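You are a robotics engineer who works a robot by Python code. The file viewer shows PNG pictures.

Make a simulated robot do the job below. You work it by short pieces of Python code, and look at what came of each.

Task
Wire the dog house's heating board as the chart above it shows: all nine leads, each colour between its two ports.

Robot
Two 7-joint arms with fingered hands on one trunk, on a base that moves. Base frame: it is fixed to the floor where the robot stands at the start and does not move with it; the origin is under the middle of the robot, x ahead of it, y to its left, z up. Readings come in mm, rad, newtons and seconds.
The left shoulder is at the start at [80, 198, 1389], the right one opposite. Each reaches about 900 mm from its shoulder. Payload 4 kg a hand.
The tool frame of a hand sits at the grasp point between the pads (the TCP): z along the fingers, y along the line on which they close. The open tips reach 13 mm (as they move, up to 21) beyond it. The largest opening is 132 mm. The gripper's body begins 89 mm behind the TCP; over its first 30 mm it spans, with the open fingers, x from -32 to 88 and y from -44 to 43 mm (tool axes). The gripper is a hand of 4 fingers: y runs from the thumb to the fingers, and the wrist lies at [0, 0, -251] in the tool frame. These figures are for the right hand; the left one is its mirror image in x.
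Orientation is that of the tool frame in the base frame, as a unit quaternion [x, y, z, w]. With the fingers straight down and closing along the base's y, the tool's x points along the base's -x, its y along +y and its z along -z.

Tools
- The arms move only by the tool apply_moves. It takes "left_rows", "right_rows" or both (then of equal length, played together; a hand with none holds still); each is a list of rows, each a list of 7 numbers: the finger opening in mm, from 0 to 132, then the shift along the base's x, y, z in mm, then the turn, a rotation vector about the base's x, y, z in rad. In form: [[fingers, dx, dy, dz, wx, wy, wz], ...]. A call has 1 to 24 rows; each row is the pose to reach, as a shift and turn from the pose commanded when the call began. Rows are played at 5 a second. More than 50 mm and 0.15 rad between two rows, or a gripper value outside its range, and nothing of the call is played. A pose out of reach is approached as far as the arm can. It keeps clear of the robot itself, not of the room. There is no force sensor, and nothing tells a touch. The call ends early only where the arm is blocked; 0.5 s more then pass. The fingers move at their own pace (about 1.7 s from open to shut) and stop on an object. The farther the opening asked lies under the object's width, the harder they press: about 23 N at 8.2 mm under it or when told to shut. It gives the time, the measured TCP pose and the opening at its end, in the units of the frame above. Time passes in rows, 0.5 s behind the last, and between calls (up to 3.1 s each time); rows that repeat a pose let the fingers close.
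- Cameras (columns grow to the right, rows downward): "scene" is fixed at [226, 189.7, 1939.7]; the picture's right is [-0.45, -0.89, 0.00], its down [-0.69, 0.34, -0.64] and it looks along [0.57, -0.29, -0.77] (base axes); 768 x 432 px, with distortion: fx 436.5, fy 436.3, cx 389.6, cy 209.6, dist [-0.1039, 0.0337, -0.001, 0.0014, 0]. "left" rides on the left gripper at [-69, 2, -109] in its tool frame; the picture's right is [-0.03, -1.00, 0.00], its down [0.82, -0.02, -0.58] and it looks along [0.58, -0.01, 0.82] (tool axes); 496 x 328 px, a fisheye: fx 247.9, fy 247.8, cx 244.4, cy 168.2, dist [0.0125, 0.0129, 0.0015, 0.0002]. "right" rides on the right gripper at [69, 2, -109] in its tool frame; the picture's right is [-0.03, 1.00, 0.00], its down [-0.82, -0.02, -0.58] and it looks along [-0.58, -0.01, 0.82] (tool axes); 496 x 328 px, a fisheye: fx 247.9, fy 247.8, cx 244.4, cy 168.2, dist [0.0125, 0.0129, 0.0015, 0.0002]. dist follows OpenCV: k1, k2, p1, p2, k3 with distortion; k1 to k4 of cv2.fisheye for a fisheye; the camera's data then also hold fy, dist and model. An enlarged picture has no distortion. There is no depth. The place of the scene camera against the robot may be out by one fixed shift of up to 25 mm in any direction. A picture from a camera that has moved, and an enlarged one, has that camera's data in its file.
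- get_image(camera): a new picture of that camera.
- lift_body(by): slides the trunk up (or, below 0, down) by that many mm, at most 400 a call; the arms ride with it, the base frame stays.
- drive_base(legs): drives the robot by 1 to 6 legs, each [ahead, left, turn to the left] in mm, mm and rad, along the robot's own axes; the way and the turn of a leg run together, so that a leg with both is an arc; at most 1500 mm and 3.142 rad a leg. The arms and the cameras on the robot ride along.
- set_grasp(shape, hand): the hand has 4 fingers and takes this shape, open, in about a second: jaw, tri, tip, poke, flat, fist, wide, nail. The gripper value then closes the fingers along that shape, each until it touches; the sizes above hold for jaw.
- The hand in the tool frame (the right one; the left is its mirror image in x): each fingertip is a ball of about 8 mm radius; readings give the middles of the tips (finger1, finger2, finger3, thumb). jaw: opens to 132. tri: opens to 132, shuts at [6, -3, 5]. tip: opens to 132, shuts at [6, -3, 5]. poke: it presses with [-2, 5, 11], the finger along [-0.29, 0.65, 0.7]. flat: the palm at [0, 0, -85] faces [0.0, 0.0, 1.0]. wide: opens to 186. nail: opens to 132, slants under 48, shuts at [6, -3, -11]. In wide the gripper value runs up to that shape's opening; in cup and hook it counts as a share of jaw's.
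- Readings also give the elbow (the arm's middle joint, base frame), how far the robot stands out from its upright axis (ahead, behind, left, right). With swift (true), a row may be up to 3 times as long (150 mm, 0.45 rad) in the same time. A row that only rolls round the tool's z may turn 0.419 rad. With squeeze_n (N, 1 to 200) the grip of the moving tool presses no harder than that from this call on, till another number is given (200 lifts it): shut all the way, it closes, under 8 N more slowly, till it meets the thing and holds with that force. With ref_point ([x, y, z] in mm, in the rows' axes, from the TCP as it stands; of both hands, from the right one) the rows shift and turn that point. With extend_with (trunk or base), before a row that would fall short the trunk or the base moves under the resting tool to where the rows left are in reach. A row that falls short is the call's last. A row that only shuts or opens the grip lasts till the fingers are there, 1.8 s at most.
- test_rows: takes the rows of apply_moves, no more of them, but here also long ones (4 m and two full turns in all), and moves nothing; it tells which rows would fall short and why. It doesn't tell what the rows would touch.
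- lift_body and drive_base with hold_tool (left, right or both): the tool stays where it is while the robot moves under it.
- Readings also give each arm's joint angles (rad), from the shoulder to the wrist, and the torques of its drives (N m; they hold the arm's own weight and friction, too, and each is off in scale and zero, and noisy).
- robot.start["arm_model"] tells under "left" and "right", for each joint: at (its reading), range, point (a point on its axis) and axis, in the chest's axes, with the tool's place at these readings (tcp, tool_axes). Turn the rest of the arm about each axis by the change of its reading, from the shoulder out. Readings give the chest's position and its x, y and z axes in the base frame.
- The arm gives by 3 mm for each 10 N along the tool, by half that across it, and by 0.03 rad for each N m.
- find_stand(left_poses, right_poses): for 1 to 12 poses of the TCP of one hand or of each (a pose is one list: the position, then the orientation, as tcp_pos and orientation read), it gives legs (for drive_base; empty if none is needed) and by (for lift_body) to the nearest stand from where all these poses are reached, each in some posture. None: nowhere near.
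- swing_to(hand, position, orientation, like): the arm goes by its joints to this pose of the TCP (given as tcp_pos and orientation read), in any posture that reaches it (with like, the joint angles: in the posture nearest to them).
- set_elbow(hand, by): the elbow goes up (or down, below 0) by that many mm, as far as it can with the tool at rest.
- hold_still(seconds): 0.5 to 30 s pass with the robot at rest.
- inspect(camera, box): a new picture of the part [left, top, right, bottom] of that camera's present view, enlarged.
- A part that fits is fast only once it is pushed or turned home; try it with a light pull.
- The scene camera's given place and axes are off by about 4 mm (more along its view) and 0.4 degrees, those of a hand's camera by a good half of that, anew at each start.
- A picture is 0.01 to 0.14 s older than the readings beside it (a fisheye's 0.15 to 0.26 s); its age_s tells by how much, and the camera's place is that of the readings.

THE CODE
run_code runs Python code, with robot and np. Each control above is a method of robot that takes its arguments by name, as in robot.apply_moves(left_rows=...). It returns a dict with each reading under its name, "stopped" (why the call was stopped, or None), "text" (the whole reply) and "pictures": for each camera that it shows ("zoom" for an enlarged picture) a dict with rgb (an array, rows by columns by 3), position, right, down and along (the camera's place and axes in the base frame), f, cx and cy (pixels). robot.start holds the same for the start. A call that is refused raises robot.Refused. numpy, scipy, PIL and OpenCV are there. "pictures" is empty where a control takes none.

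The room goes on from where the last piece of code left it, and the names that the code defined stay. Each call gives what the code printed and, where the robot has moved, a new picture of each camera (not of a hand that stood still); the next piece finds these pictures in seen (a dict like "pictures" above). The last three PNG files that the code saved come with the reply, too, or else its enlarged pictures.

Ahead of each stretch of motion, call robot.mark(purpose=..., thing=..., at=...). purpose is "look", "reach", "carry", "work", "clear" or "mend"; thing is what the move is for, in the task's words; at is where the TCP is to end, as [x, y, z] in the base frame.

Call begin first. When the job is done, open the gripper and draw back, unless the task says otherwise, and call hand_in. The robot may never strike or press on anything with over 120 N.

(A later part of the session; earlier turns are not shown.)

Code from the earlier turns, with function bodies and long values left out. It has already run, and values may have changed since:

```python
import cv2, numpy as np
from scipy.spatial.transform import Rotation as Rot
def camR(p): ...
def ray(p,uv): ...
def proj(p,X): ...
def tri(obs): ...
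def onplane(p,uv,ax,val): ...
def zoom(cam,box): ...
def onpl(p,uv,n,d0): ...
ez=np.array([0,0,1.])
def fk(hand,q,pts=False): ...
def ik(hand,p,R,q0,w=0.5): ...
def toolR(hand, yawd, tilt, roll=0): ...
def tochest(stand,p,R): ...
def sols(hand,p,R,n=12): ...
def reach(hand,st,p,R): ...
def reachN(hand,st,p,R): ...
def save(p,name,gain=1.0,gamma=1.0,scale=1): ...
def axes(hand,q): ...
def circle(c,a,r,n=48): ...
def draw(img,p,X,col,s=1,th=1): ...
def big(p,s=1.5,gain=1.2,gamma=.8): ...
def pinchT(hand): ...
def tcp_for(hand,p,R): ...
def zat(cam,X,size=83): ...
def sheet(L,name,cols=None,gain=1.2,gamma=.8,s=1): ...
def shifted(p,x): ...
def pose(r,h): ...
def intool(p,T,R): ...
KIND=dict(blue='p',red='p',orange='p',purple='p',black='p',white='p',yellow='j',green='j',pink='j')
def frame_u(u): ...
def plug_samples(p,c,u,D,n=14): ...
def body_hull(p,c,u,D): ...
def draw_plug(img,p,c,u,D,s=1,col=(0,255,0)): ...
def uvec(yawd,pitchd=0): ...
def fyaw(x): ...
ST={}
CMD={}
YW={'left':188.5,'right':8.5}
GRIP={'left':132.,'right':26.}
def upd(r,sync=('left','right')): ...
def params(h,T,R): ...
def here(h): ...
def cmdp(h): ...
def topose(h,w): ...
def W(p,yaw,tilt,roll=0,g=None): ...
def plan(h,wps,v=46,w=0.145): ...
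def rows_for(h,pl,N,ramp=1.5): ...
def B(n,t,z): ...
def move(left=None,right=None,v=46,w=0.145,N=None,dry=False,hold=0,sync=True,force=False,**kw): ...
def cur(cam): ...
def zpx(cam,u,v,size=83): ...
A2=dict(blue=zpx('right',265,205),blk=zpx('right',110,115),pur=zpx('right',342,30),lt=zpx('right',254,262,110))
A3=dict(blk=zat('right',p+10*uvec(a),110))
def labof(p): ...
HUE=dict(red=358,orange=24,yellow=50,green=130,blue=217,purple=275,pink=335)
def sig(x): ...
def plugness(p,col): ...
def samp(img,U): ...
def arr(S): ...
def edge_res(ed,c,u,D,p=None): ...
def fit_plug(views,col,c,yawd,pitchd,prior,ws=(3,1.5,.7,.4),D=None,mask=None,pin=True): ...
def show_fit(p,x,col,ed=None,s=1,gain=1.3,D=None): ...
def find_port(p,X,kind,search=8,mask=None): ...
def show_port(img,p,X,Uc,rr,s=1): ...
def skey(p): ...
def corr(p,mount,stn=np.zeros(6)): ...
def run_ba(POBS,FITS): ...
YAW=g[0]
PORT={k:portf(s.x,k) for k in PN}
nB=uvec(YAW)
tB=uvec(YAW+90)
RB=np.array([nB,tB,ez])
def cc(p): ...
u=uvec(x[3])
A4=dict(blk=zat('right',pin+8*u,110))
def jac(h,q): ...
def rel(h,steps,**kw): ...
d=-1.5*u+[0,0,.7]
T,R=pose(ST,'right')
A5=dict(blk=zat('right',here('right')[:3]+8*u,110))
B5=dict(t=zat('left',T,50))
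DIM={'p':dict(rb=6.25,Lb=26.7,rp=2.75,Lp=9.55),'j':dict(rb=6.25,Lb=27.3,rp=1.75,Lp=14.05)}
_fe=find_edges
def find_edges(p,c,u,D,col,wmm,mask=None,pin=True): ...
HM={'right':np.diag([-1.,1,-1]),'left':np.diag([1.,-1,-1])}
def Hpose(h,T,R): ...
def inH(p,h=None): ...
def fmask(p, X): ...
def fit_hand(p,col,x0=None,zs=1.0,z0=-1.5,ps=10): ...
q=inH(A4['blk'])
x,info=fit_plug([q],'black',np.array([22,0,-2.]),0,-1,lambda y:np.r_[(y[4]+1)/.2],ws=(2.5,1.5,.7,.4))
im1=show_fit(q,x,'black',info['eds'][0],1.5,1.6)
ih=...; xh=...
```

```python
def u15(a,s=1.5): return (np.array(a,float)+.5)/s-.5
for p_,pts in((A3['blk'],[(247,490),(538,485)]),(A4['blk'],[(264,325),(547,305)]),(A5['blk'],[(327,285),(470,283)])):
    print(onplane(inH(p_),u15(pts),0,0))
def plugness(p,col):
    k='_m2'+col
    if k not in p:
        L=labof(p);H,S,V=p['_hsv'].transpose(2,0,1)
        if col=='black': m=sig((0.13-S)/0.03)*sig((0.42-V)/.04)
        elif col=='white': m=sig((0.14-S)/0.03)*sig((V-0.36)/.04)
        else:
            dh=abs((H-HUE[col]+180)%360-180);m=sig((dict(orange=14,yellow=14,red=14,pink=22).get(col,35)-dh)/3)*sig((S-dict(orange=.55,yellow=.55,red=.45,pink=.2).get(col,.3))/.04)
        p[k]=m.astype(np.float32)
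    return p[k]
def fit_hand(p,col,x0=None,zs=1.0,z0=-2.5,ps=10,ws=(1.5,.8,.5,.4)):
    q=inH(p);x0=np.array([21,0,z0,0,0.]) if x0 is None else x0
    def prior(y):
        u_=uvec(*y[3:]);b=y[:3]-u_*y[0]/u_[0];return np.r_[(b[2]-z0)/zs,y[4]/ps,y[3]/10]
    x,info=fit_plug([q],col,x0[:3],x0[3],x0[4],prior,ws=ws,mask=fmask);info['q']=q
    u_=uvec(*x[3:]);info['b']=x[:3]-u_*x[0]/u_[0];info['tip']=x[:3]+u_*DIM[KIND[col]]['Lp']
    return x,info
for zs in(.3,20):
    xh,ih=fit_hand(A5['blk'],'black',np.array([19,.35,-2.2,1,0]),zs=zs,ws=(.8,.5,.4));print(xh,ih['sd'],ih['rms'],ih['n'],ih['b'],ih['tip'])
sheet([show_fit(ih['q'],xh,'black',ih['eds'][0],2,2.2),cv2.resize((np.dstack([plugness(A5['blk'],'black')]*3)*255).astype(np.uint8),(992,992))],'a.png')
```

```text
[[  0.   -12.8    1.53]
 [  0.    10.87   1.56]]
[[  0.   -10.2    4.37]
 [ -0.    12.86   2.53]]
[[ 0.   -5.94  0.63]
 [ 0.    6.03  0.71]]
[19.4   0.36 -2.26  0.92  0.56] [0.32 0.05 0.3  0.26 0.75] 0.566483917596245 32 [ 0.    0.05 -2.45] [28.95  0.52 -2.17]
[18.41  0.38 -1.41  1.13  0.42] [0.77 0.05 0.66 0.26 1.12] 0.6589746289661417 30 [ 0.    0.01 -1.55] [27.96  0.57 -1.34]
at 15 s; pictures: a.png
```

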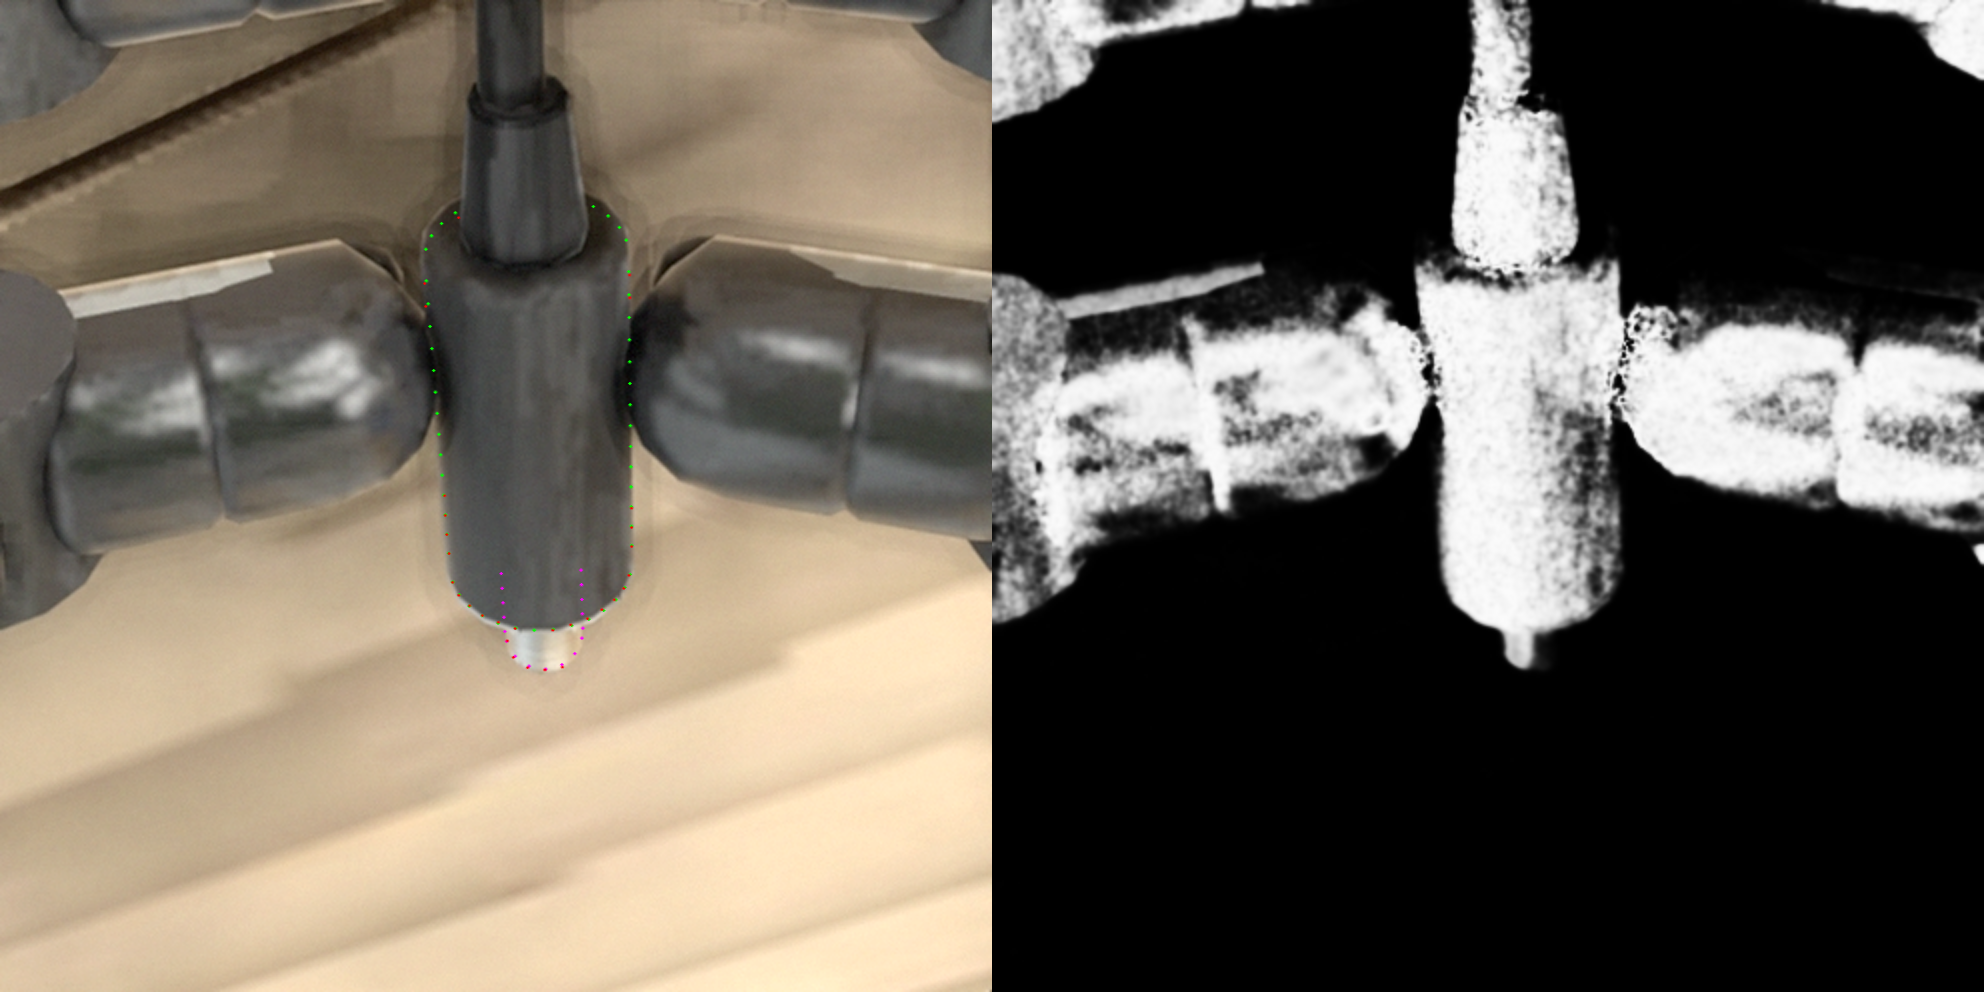

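```python
def RH_(h,yaw,tilt,roll=0): return toolR(h,yaw,tilt,roll)@HM[h]
def pinch_for(h,tipW,tipH,yaw,tilt,roll=0): return np.array(tipW)-RH_(h,yaw,tilt,roll)@tipH
tipH=np.array([28.5,.55,-1.8]);yw=YAW-1
pre=pinch_for('right',PORT['L_power']-10*nB,tipH,yw,6)
robot.mark(purpose='carry',thing='black lead plug to LIGHT TIMER: POWER',at=list(map(float,tcp_for('right',pre,toolR('right',yw,6)))))
c0=cmdp('right')
r=move(right=[W((c0[:3]+pre)/2-12*nB+[0,0,18],-4,4),W(pre-16*nB+[0,0,3],yw,6),W(pre,yw,6)],v=36,sync=False)
def views(h,port,size=110):
    o='left' if h=='right' else 'right';cur(h);cur(o)
    a=zat(h,here(h)[:3]+RH_(h,*here(h)[3:])@[16,0,0],size);b=zat(o,PORT[port]-10*nB,30);return a,b
a6,b6=views('right','L_power');b6w=zat('left',PORT['L_power']+[0,0,70]-20*nB,83)
sheet([big(a6,1.5,1.6),big(b6,1.5,1.6)[::-1,::-1]],'a.png');sheet([big(b6w,2,1.4)[::-1,::-1]],'b.png');print(b6['f'],b6w['f'])
```

```text
right n 9 at [1029.62 -300.46  862.68    8.04    5.87    0.05] err [-1.15 -1.96 -0.5   0.05 -0.13  0.05] grip 1.0
1850.3 1200.7
at 18 s; pictures: scene, right, a.png, b.png
```

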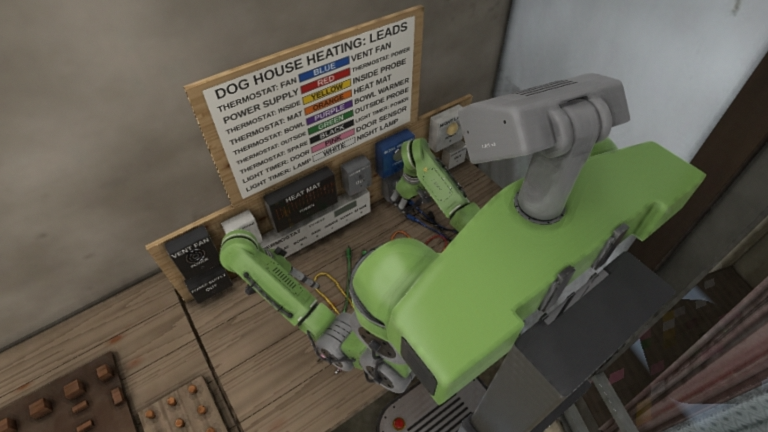

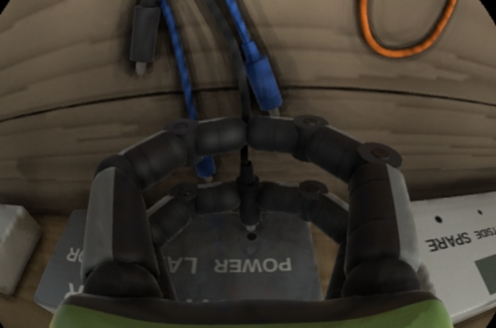

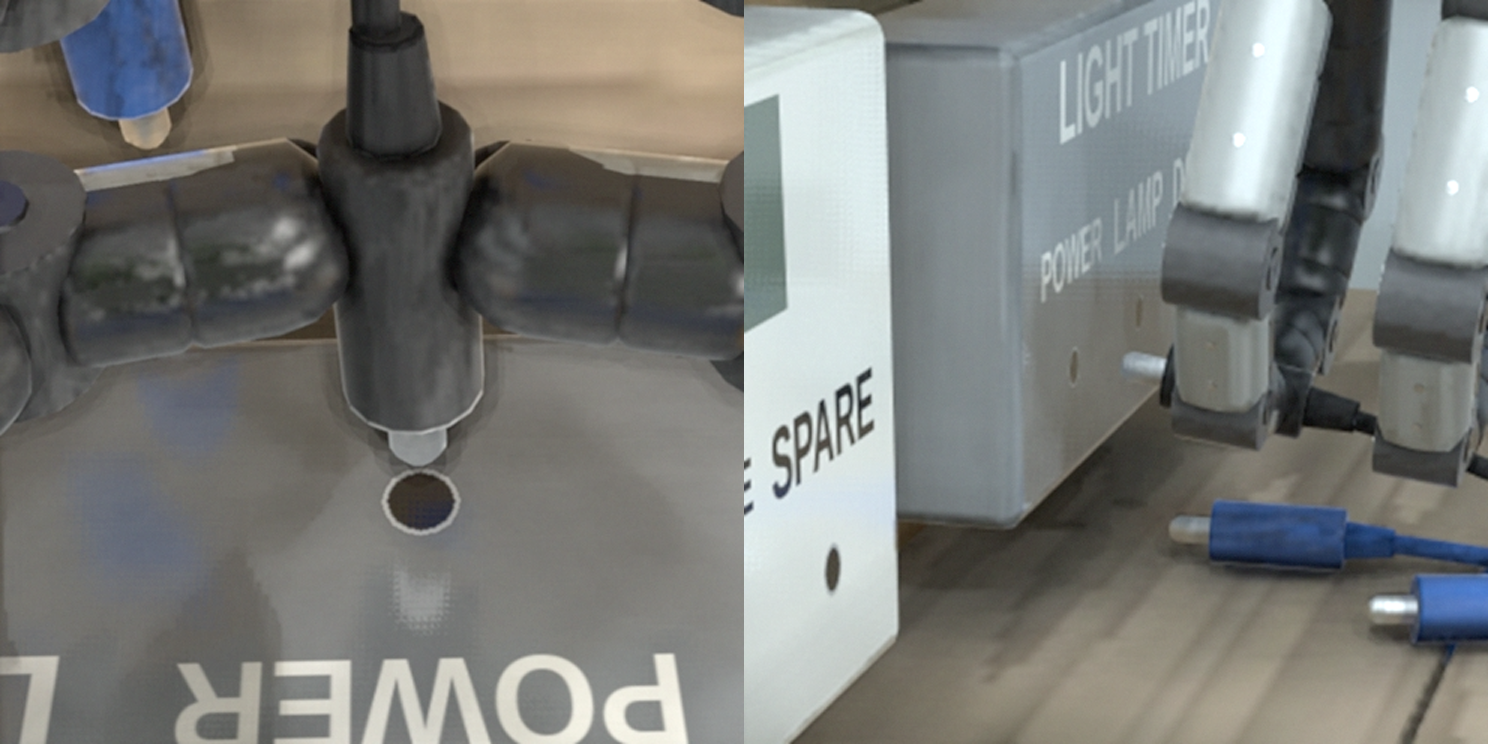

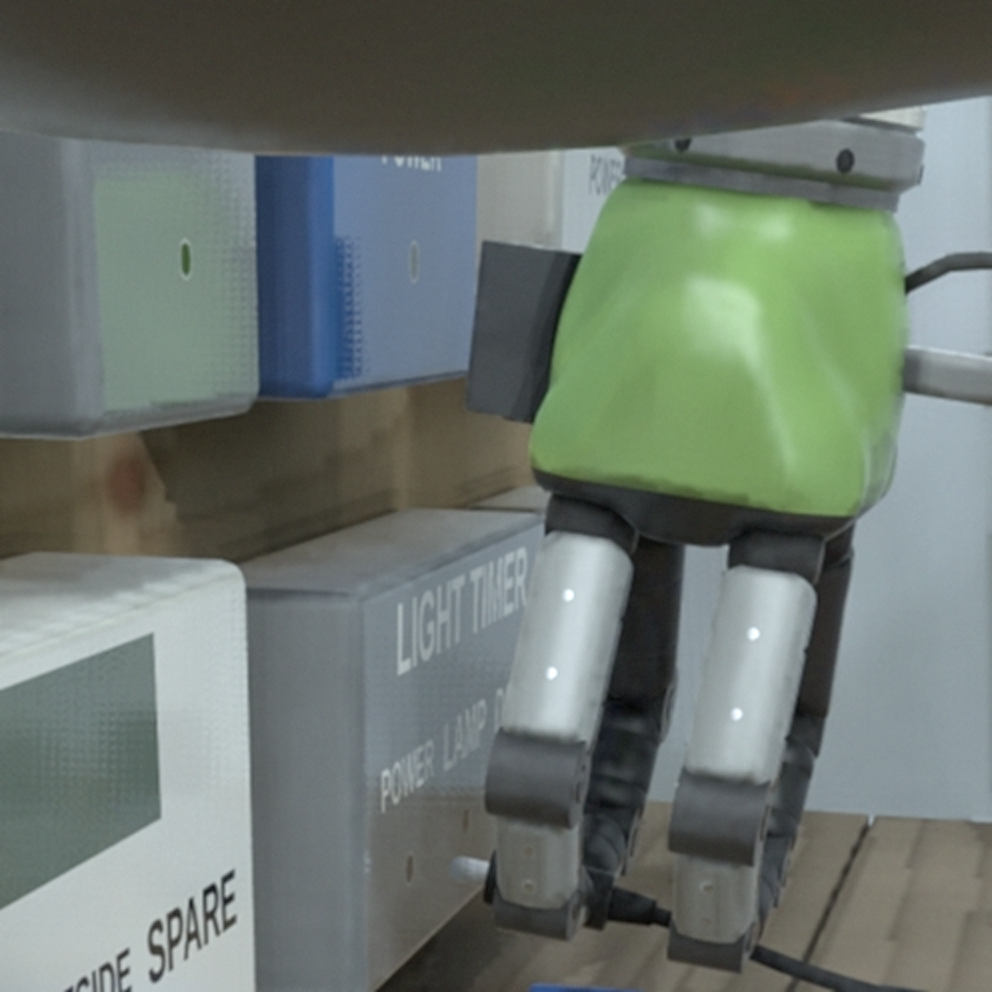

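```python
print(ST['right_fingertips'])
print(onplane(inH(a6),u15([(350,262),(455,262)]),0,0))
xh,ih=fit_hand(a6,'black',np.array([19,.6,-4.,2,0]),zs=20,ws=(1.5,.8,.5,.4));print(xh,ih['sd'],ih['rms'],ih['n'],ih['b'],ih['tip'])
a7,b7=views('right','L_power');r=robot.get_image(camera='right');print(r.get('t'),r.get('right_fingertips'),r['text'])
# side view: tip and hole
def unflip(uv,s=1.5): return (496*s-1-np.array(uv,float)+.5)/s-.5
pb=cc(b6);Up,rr,e=find_port(pb,PORT['L_power'],'p',6);print('port side',Up,rr,e,unflip((1074-744,367)))
tb=PORT['L_power']@tB
Xp=onpl(pb,Up,tB,tb)
for nm,uv in(('tip',(1122-744,362)),('pinroot',(1165-744,368)),('relief end',(1358-744,417)),('relief root',(1308-744,407))): print(nm,RB@(onpl(pb,unflip(uv),tB,tb)-Xp))
pw=cc(b6w);qq=intool(pw,*Hpose('right',*pose(ST,'right')))
for uv in((482,242),(467,410),(414,262),(409,868)): print([onplane(qq,unflip(uv,2),1,y) for y in(0,15)])
sheet([show_fit(ih['q'],xh,'black',ih['eds'][0],1.5,2.),big(a7,1.5,2.)],'a.png')
```

```text
[[17.8, 6.5, -10.5], [-17.8, 11.0, -11.9], [-18.6, -12.1, -11.0], [18.0, -7.1, -10.0]]
[[ 0.   -3.48  6.66]
 [ 0.    4.86  6.86]]
[ 19.99   1.03  -0.5    0.98 -10.52] [1.1  0.11 0.84 0.89 1.86] 0.5279807567569612 13 [0.   0.69 3.21] [29.38  1.19 -2.24]
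None None taken
port side [275.49 251.01] 3.088638109113875 0.0884146778451667 [275.17 250.5 ]
tip [-9.8  -0.    1.46]
pinroot [-18.46  -0.     0.89]
relief end [-57.04   0.    -5.84]
relief root [-47.13   0.    -4.62]
[array([ 38.62,   0.  , 122.17]), array([ 34.94,  15.  , 122.44])]
[array([37.99,  0.  , 91.66]), array([34.34, 15.  , 92.78])]
[array([ 52.36,   0.  , 116.99]), array([ 48.31,  15.  , 117.41])]
[array([40.07,  0.  , -3.06]), array([36.35, 15.  ,  0.67])]
at 21 s; pictures: a.png
```

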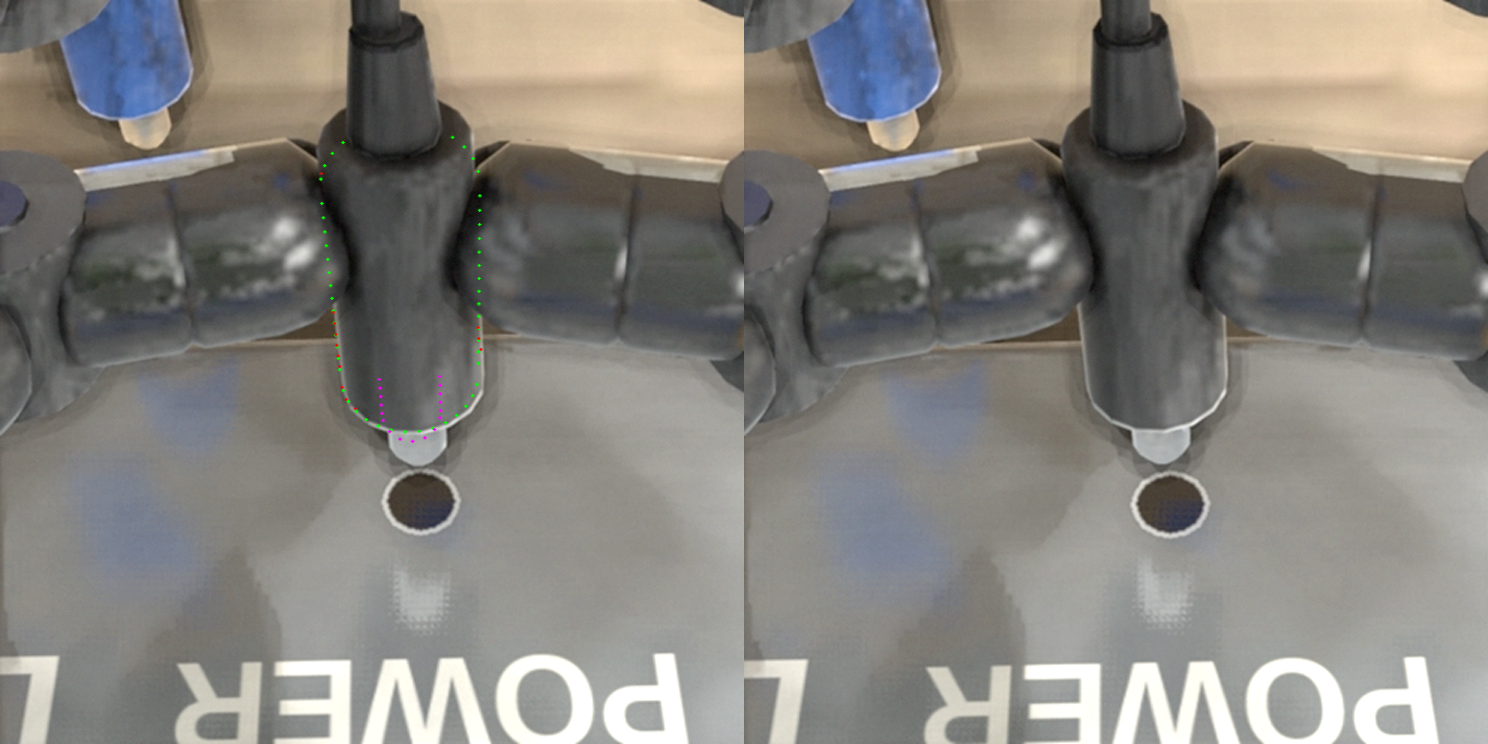

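```python
pa=cc(a7);Ua,rr,e=find_port(pa,PORT['L_power'],'p',6);q=inH(a7);print(Ua,rr,e)
Ph=onplane(q,Ua,0,39.0);print('port in H',Ph,onplane(q,Ua,0,38),onplane(q,Ua,0,40))
Sh=onplane(q,u15((417.5,435)),0,26.5);print('sphere centre in H',Sh)
RHn=RH_('right',*here('right')[3:]);print('sphere-port, board axes',RB@RHn@(Sh-Ph))
xh,ih=fit_hand(a7,'black',np.array([19.8,1,-2.7,1.5,3]),zs=.3,z0=-3.7,ws=(.6,.4));print(xh,ih['sd'],ih['rms'],ih['n'],ih['b'],ih['tip'])
sheet([show_fit(ih['q'],xh,'black',ih['eds'][0],1.5,2.)],'a.png')
```

```text
[283.77 335.48] 3.2157258093533794 0.025687412342832464
port in H [39.    2.33 -0.82] [38.    2.31 -0.01] [40.    2.34 -1.62]
sphere centre in H [26.5   1.59  1.43]
sphere-port, board axes [-12.67  -0.53   0.96]
[20.78  1.11 -3.64  2.57 -0.01] [1.66 0.07 1.09 0.36 3.08] 0.6764977460243219 15 [ 0.    0.18 -3.63] [30.32  1.54 -3.64]
at 21 s; pictures: a.png
```

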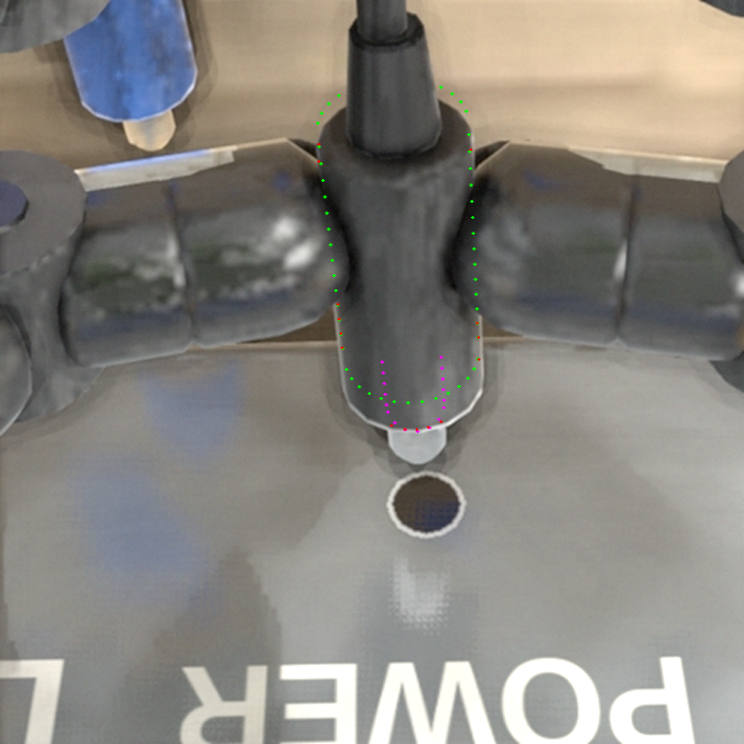

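```python
def servo(h,SH,off,targets,**kw):
    """SH: point in the hand; off: where it is now against the port (board axes); targets: (offset, dyaw, tilt[, grip])"""
    c0=cmdp(h);R0=RH_(h,*c0[3:]);steps=[]
    for t in targets:
        ang=np.array([t[1],t[2]-c0[4],0.]);R1=RH_(h,*(c0[3:]+ang))
        steps.append((t[3] if len(t)>3 else GRIP[h],RB.T@(np.array(t[0],float)-off)-(R1-R0)@SH,ang))
    return rel(h,steps,**kw)
robot.mark(purpose='work',thing='black lead plug into LIGHT TIMER: POWER',at=list(map(float,tcp_for('right',PORT['L_power']-20*nB,toolR('right',YAW,11)))))
SH=np.array([26.5,1.59,1.43]);off=np.array([-12.6,-.53,1.0])
r=servo('right',SH,off,[((-7,0,0),-1.5,7),((-3.5,0,0),-1.5,7),((-1,0,0),-1.5,7),((1.5,0,.1),-1.5,7)])
a8,b8=views('right','L_power')
sheet([big(a8,1.5,1.6),big(b8,1.5,1.6)[::-1,::-1]],'a.png')
```

```text
right at [1041.87 -295.95  860.54    6.53    6.76   -0.27] err [-2.69 -0.86 -1.28  0.03 -0.24 -0.27] grip 0.5 tq [0.86, 17.46, 15.64, 8.76, 0.14, -0.64, 0.05]
at 22 s; pictures: scene, right, a.png
```

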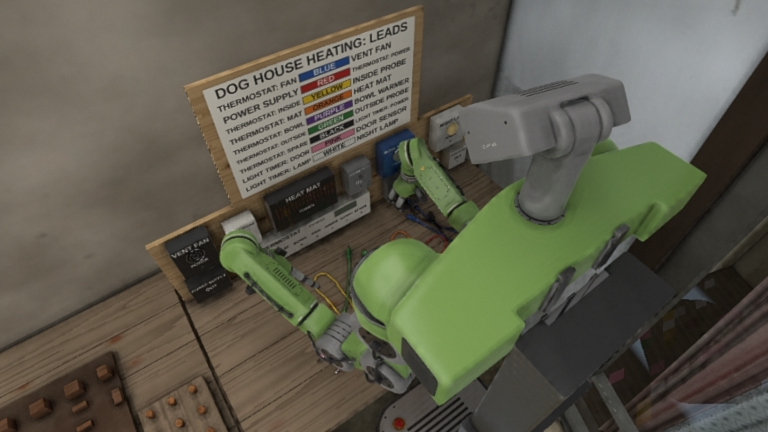

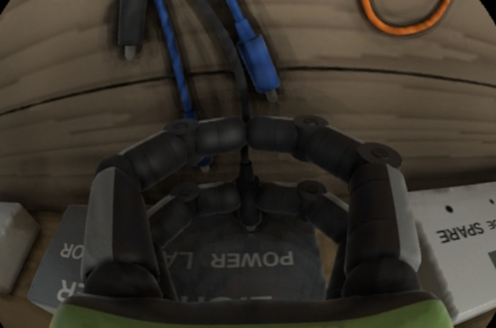

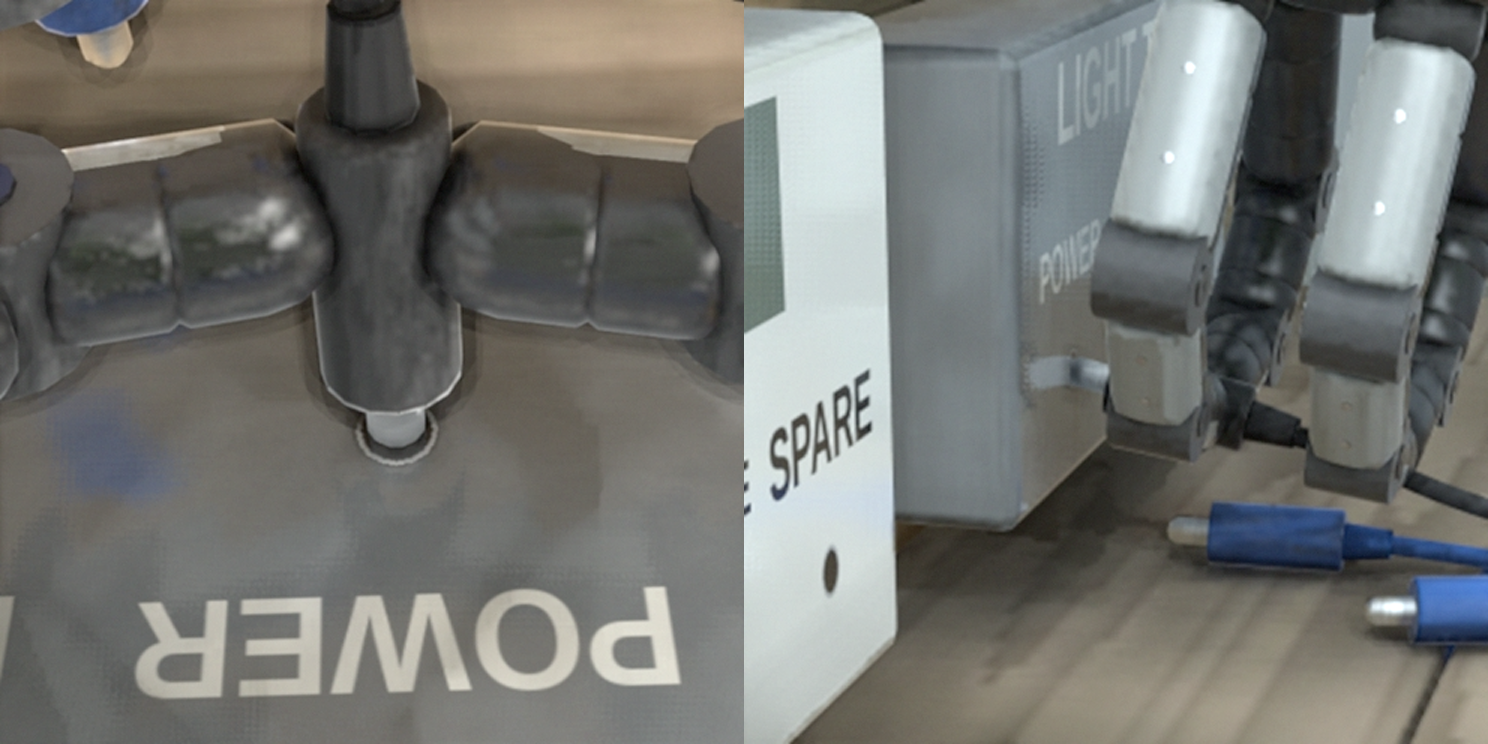

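```python
def bv(n,t,z): return n*nB+t*tB+z*ez
r=rel('right',[(0,bv(0,0,1.5),[0,0.5,0]),(0,bv(.7,0,3.2),[0,1.2,0]),(0,bv(1.7,0,4.8),[0,2,0])])
a9,b9=views('right','L_power')
sheet([big(a9,1.5,1.6),big(b9,1.5,1.6)[::-1,::-1]],'a.png')
```

```text
right at [1043.15 -297.31  863.37    6.44    8.62    0.09] err [-3.09 -2.48 -3.25 -0.05 -0.38  0.09] grip 0.2 tq [1.13, 19.46, 17.84, 10.16, 0.12, -0.82, 0.0]
at 23 s; pictures: scene, a.png
```

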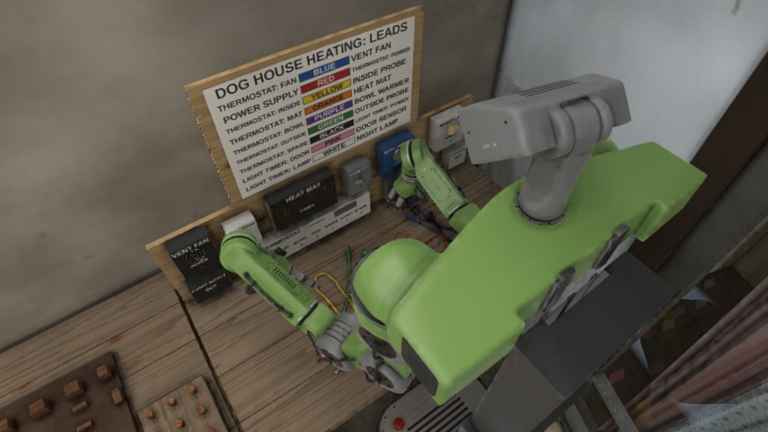

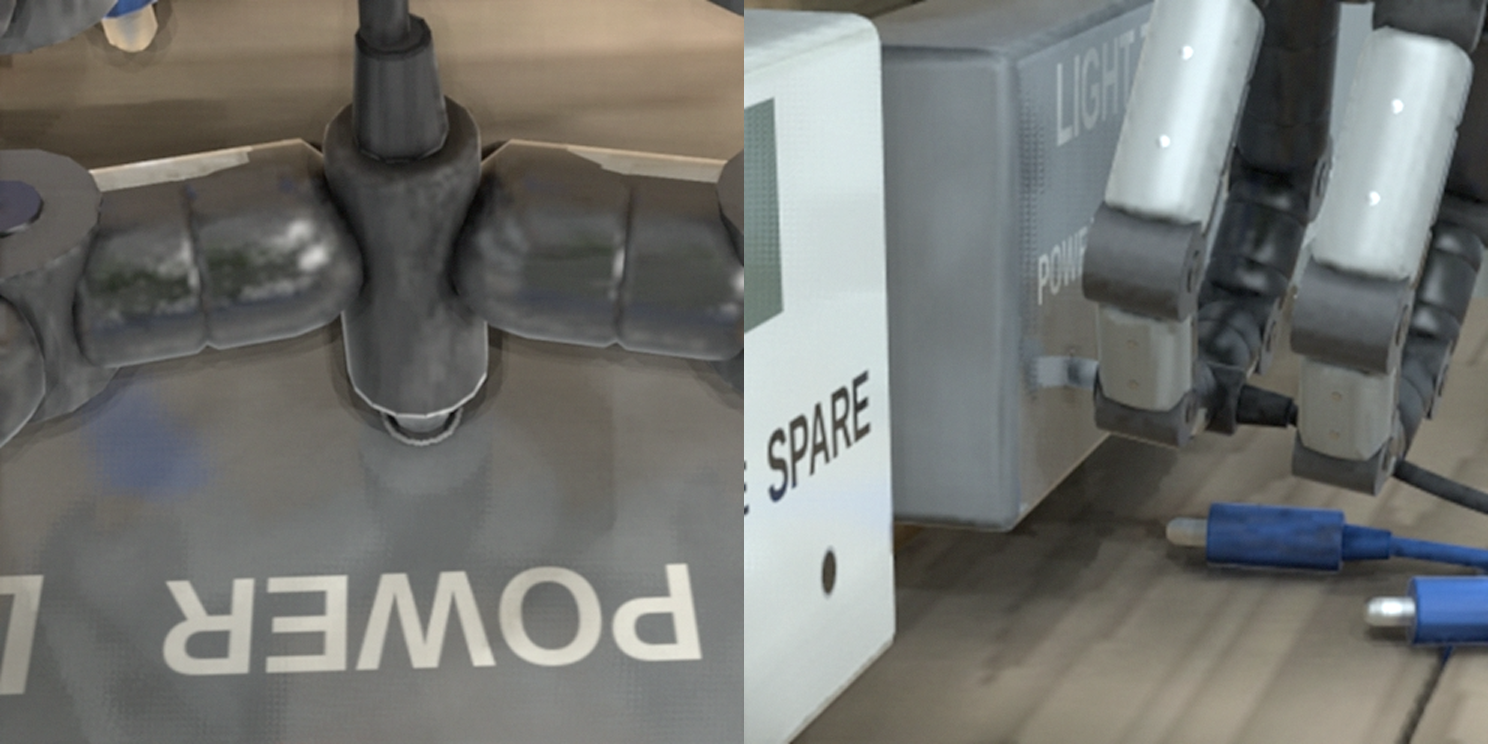

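```python
r=rel('right',[(0,bv(1.2,0,1.6),[0,0.7,0]),(0,bv(3,0,2.8),[0,1.5,0]),(0,bv(5,0,2.8),[0,2.2,0]),(0,bv(7,0,2.0),[0,2.5,0])])
a10,b10=views('right','L_power');b10w=zat('left',PORT['L_power']+[0,0,70]-20*nB,83)
sheet([big(a10,1.5,1.6),big(b10,1.5,1.6)[::-1,::-1],big(b10w,1.5,1.4)[::-1,::-1]],'a.png');print(ST['right_fingertips'])
```

```text
right at [1048.47 -295.04  864.94    6.1    11.03   -0.01] err [-4.68 -1.31 -3.68 -0.39 -0.47 -0.01] grip 0.1 tq [0.53, 21.58, 18.88, 10.72, 0.23, -1.51, 0.02]
[[17.8, 6.5, -10.5], [-18.2, 11.5, -11.7], [-18.0, -11.1, -11.3], [18.0, -7.1, -10.0]]
at 25 s; pictures: scene, right
```

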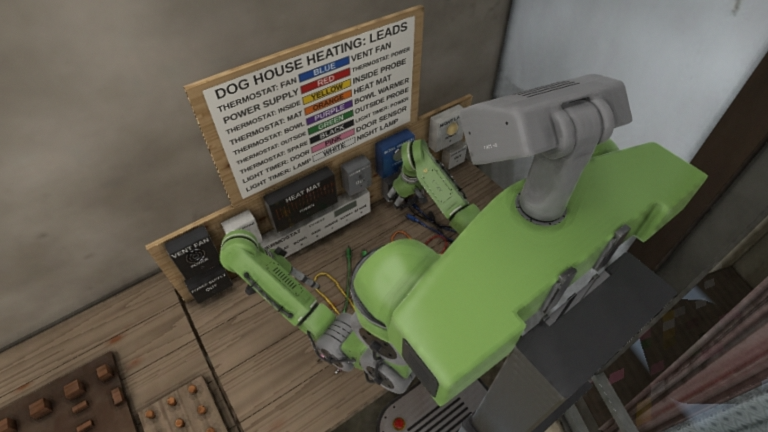

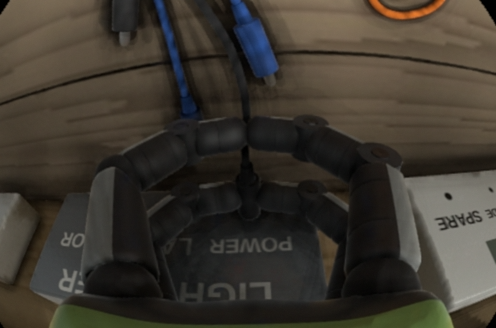

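View /workdir/runs/start0/a.png

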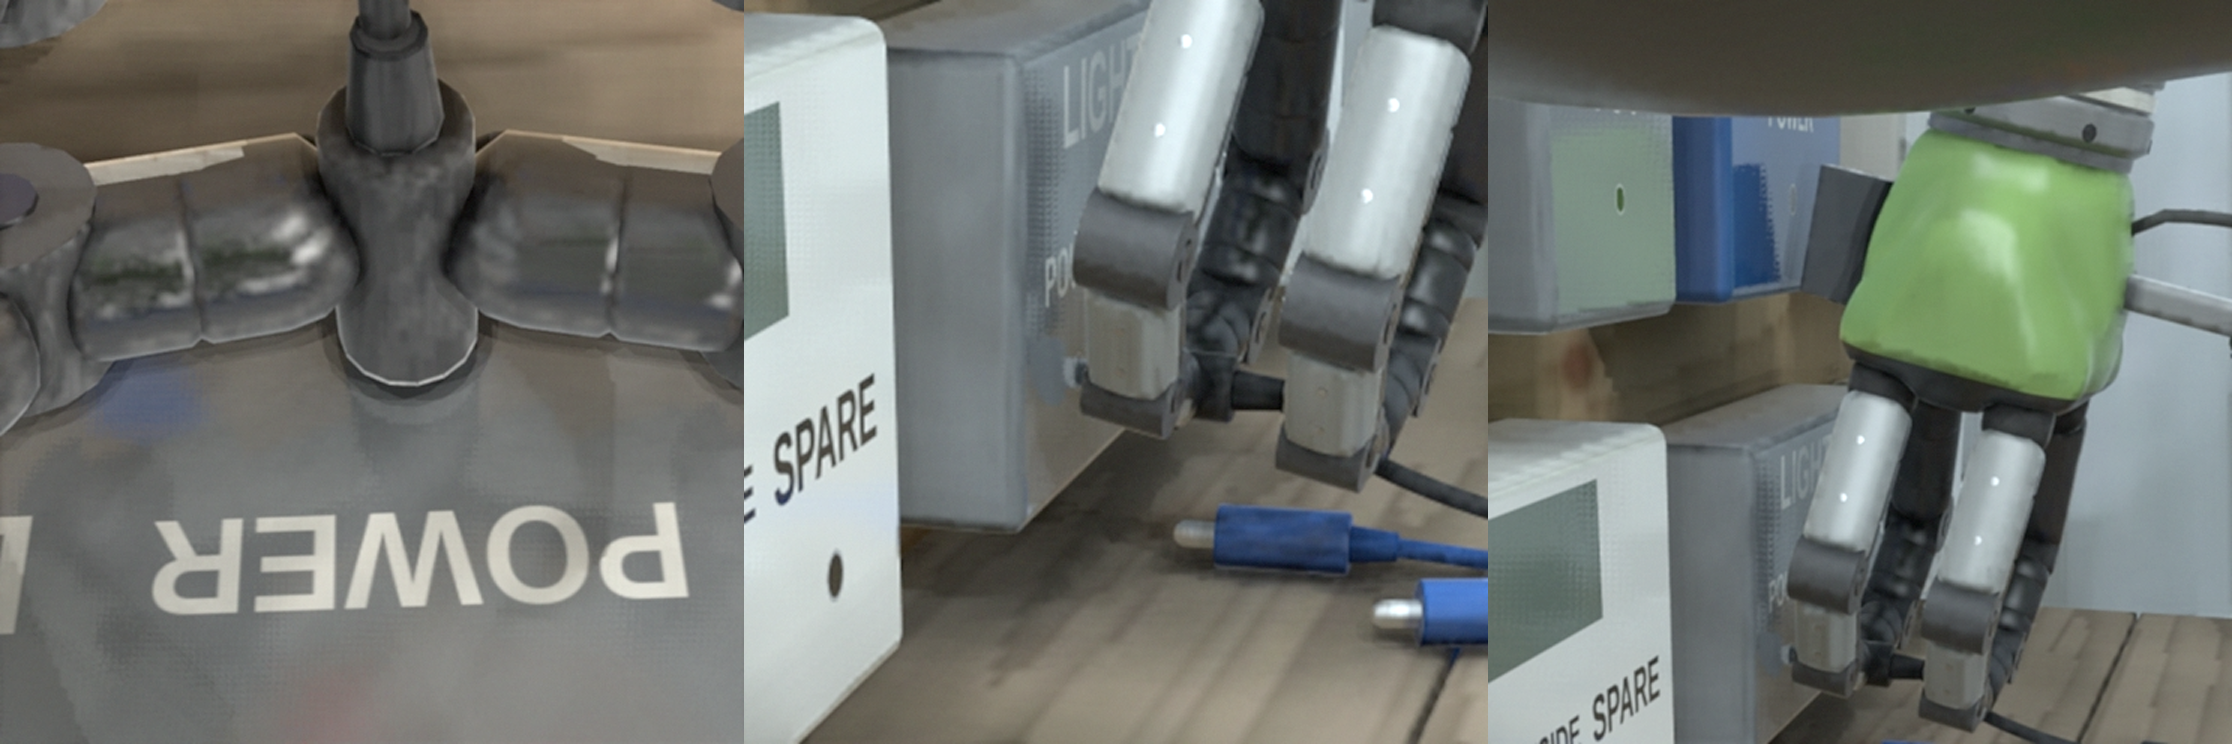

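```python
r=rel('right',[(0,bv(1.5,0,-.7),[0,0.2,0]),(0,bv(3,0,-1.2),[0,.4,0]),(0,bv(4,0,-1.2),[0,.5,0])])
a11,b11=views('right','L_power')
sheet([big(a11,1.5,1.6),big(b11,1.5,1.6)[::-1,::-1]],'a.png');print(ST['right_fingertips'])
```

```text
right at [1051.   -296.48  865.83    5.99   11.73   -0.04] err [-6.1  -3.38 -1.59 -0.51 -0.27 -0.04] grip 0.2 tq [0.23, 22.18, 19.27, 11.14, -0.07, -1.97, 0.01]
[[17.8, 6.5, -10.5], [-18.2, 11.5, -11.7], [-17.6, -11.7, -12.7], [18.0, -7.1, -10.0]]
at 26 s; pictures: scene, a.png
```

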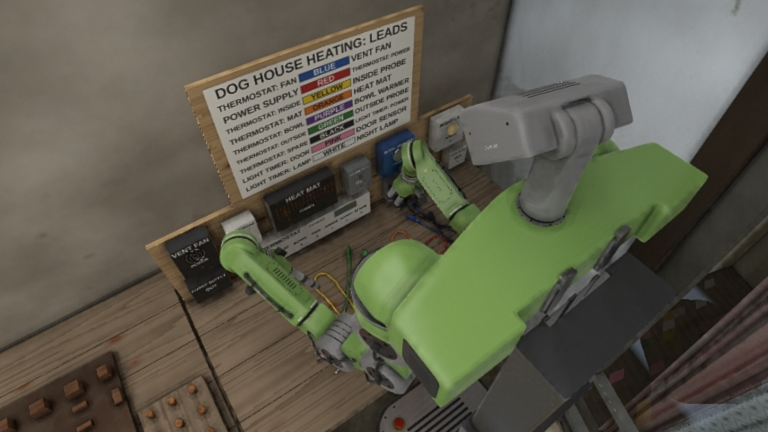

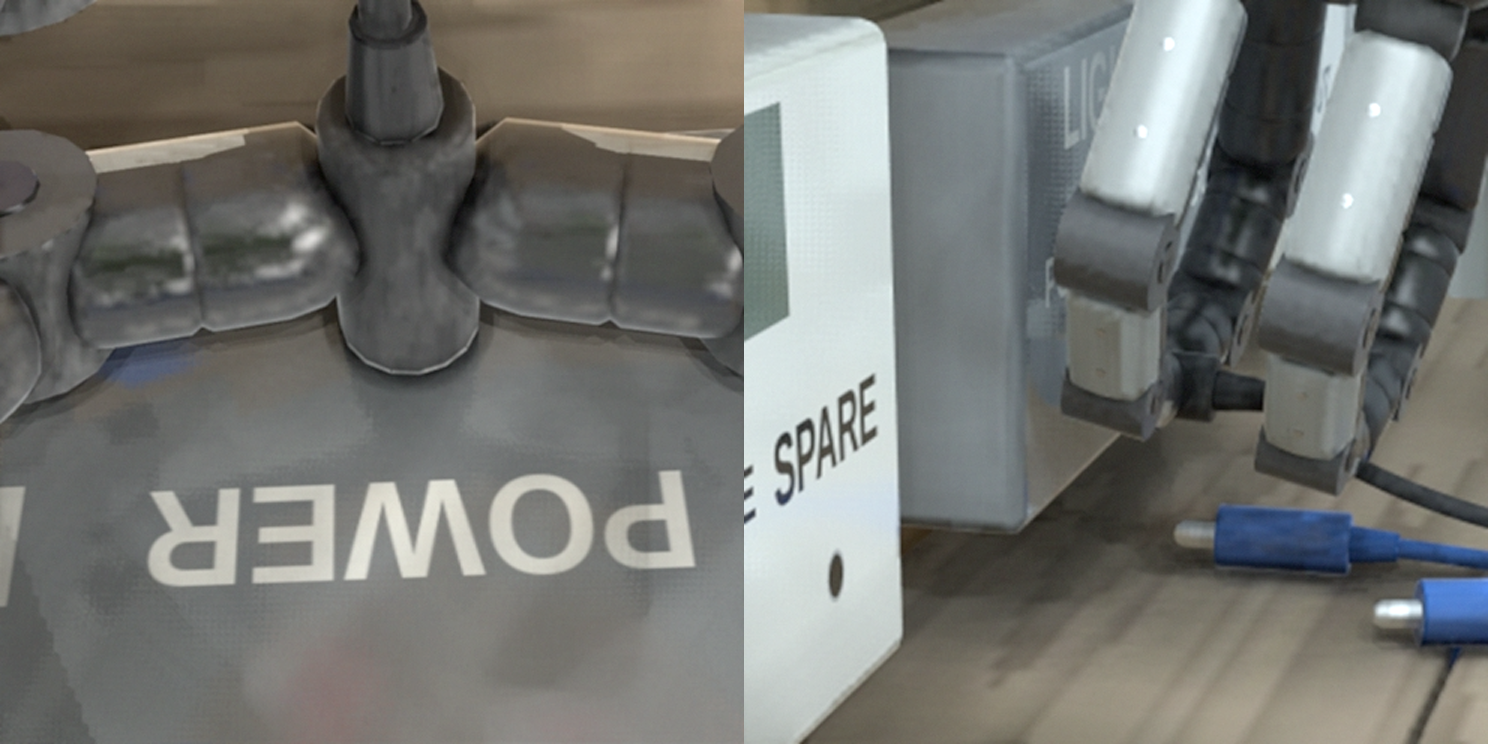

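```python
r=rel('right',[(0,bv(-3,0,-.5)),(0,bv(-6.5,0,-.8))])
a12,b12=views('right','L_power')
sheet([big(a12,1.5,1.6),big(b12,1.5,1.6)[::-1,::-1]],'a.png');print(ST['right_fingertips'])
```

```text
right at [1049.81 -295.12  865.32    6.22   12.07   -0.08] err [-0.87 -1.   -1.3  -0.28  0.07 -0.08] grip 0.2 tq [0.94, 16.3, 15.71, 8.82, -0.04, -0.51, -0.01]
[[17.8, 6.5, -10.5], [-18.2, 11.5, -11.7], [-17.6, -11.7, -12.7], [18.0, -7.1, -10.0]]
at 26 s; pictures: scene, a.png
```

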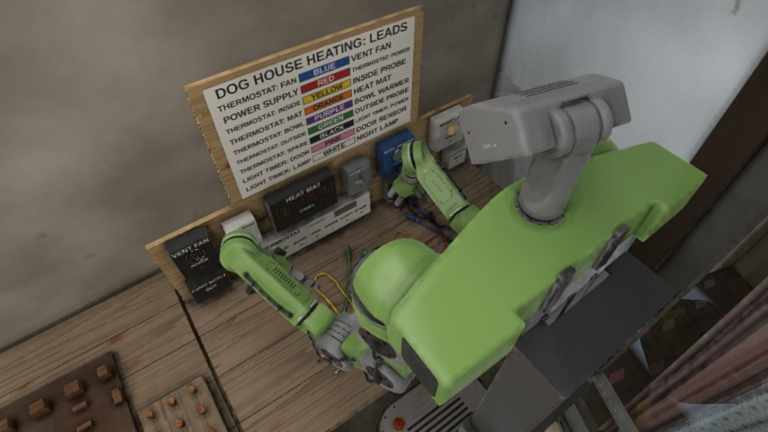

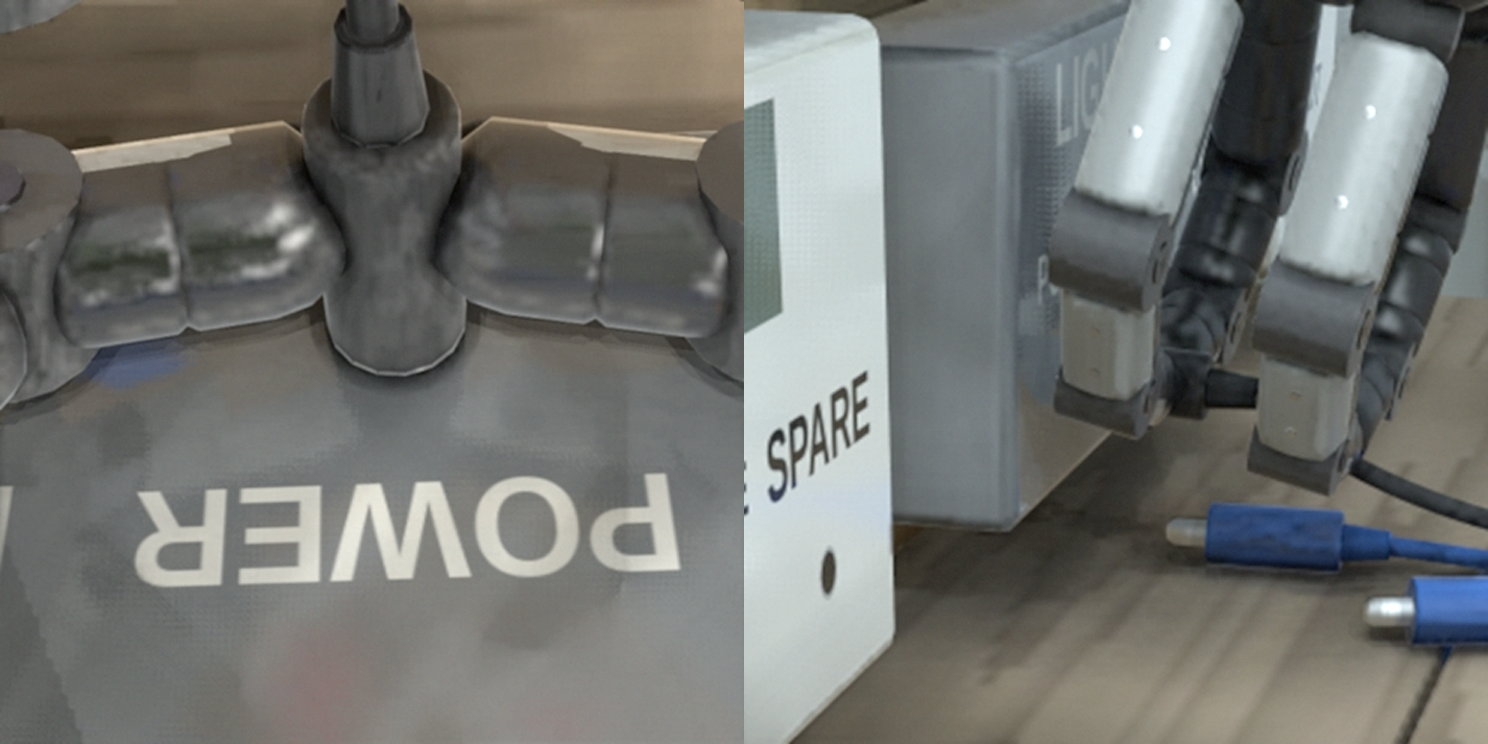

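```python
r=rel('right',[(0,bv(-2.5,0,0))])
a13,b13=views('right','L_power')
sheet([big(a13,1.5,1.6),big(b13,1.5,1.6)[::-1,::-1]],'a.png');print(ST['right_fingertips'])
```

```text
right at [1049.27 -295.44  865.86    6.23   11.85    0.05] err [ 1.06 -0.93 -0.76 -0.27 -0.15  0.05] grip 0.1 tq [1.28, 13.36, 14.05, 8.18, -0.12, 0.18, 0.0]
[[17.8, 6.5, -10.5], [-17.2, 11.2, -11.0], [-18.4, -10.5, -11.3], [18.0, -7.1, -10.0]]
at 27 s; pictures: scene, a.png
```

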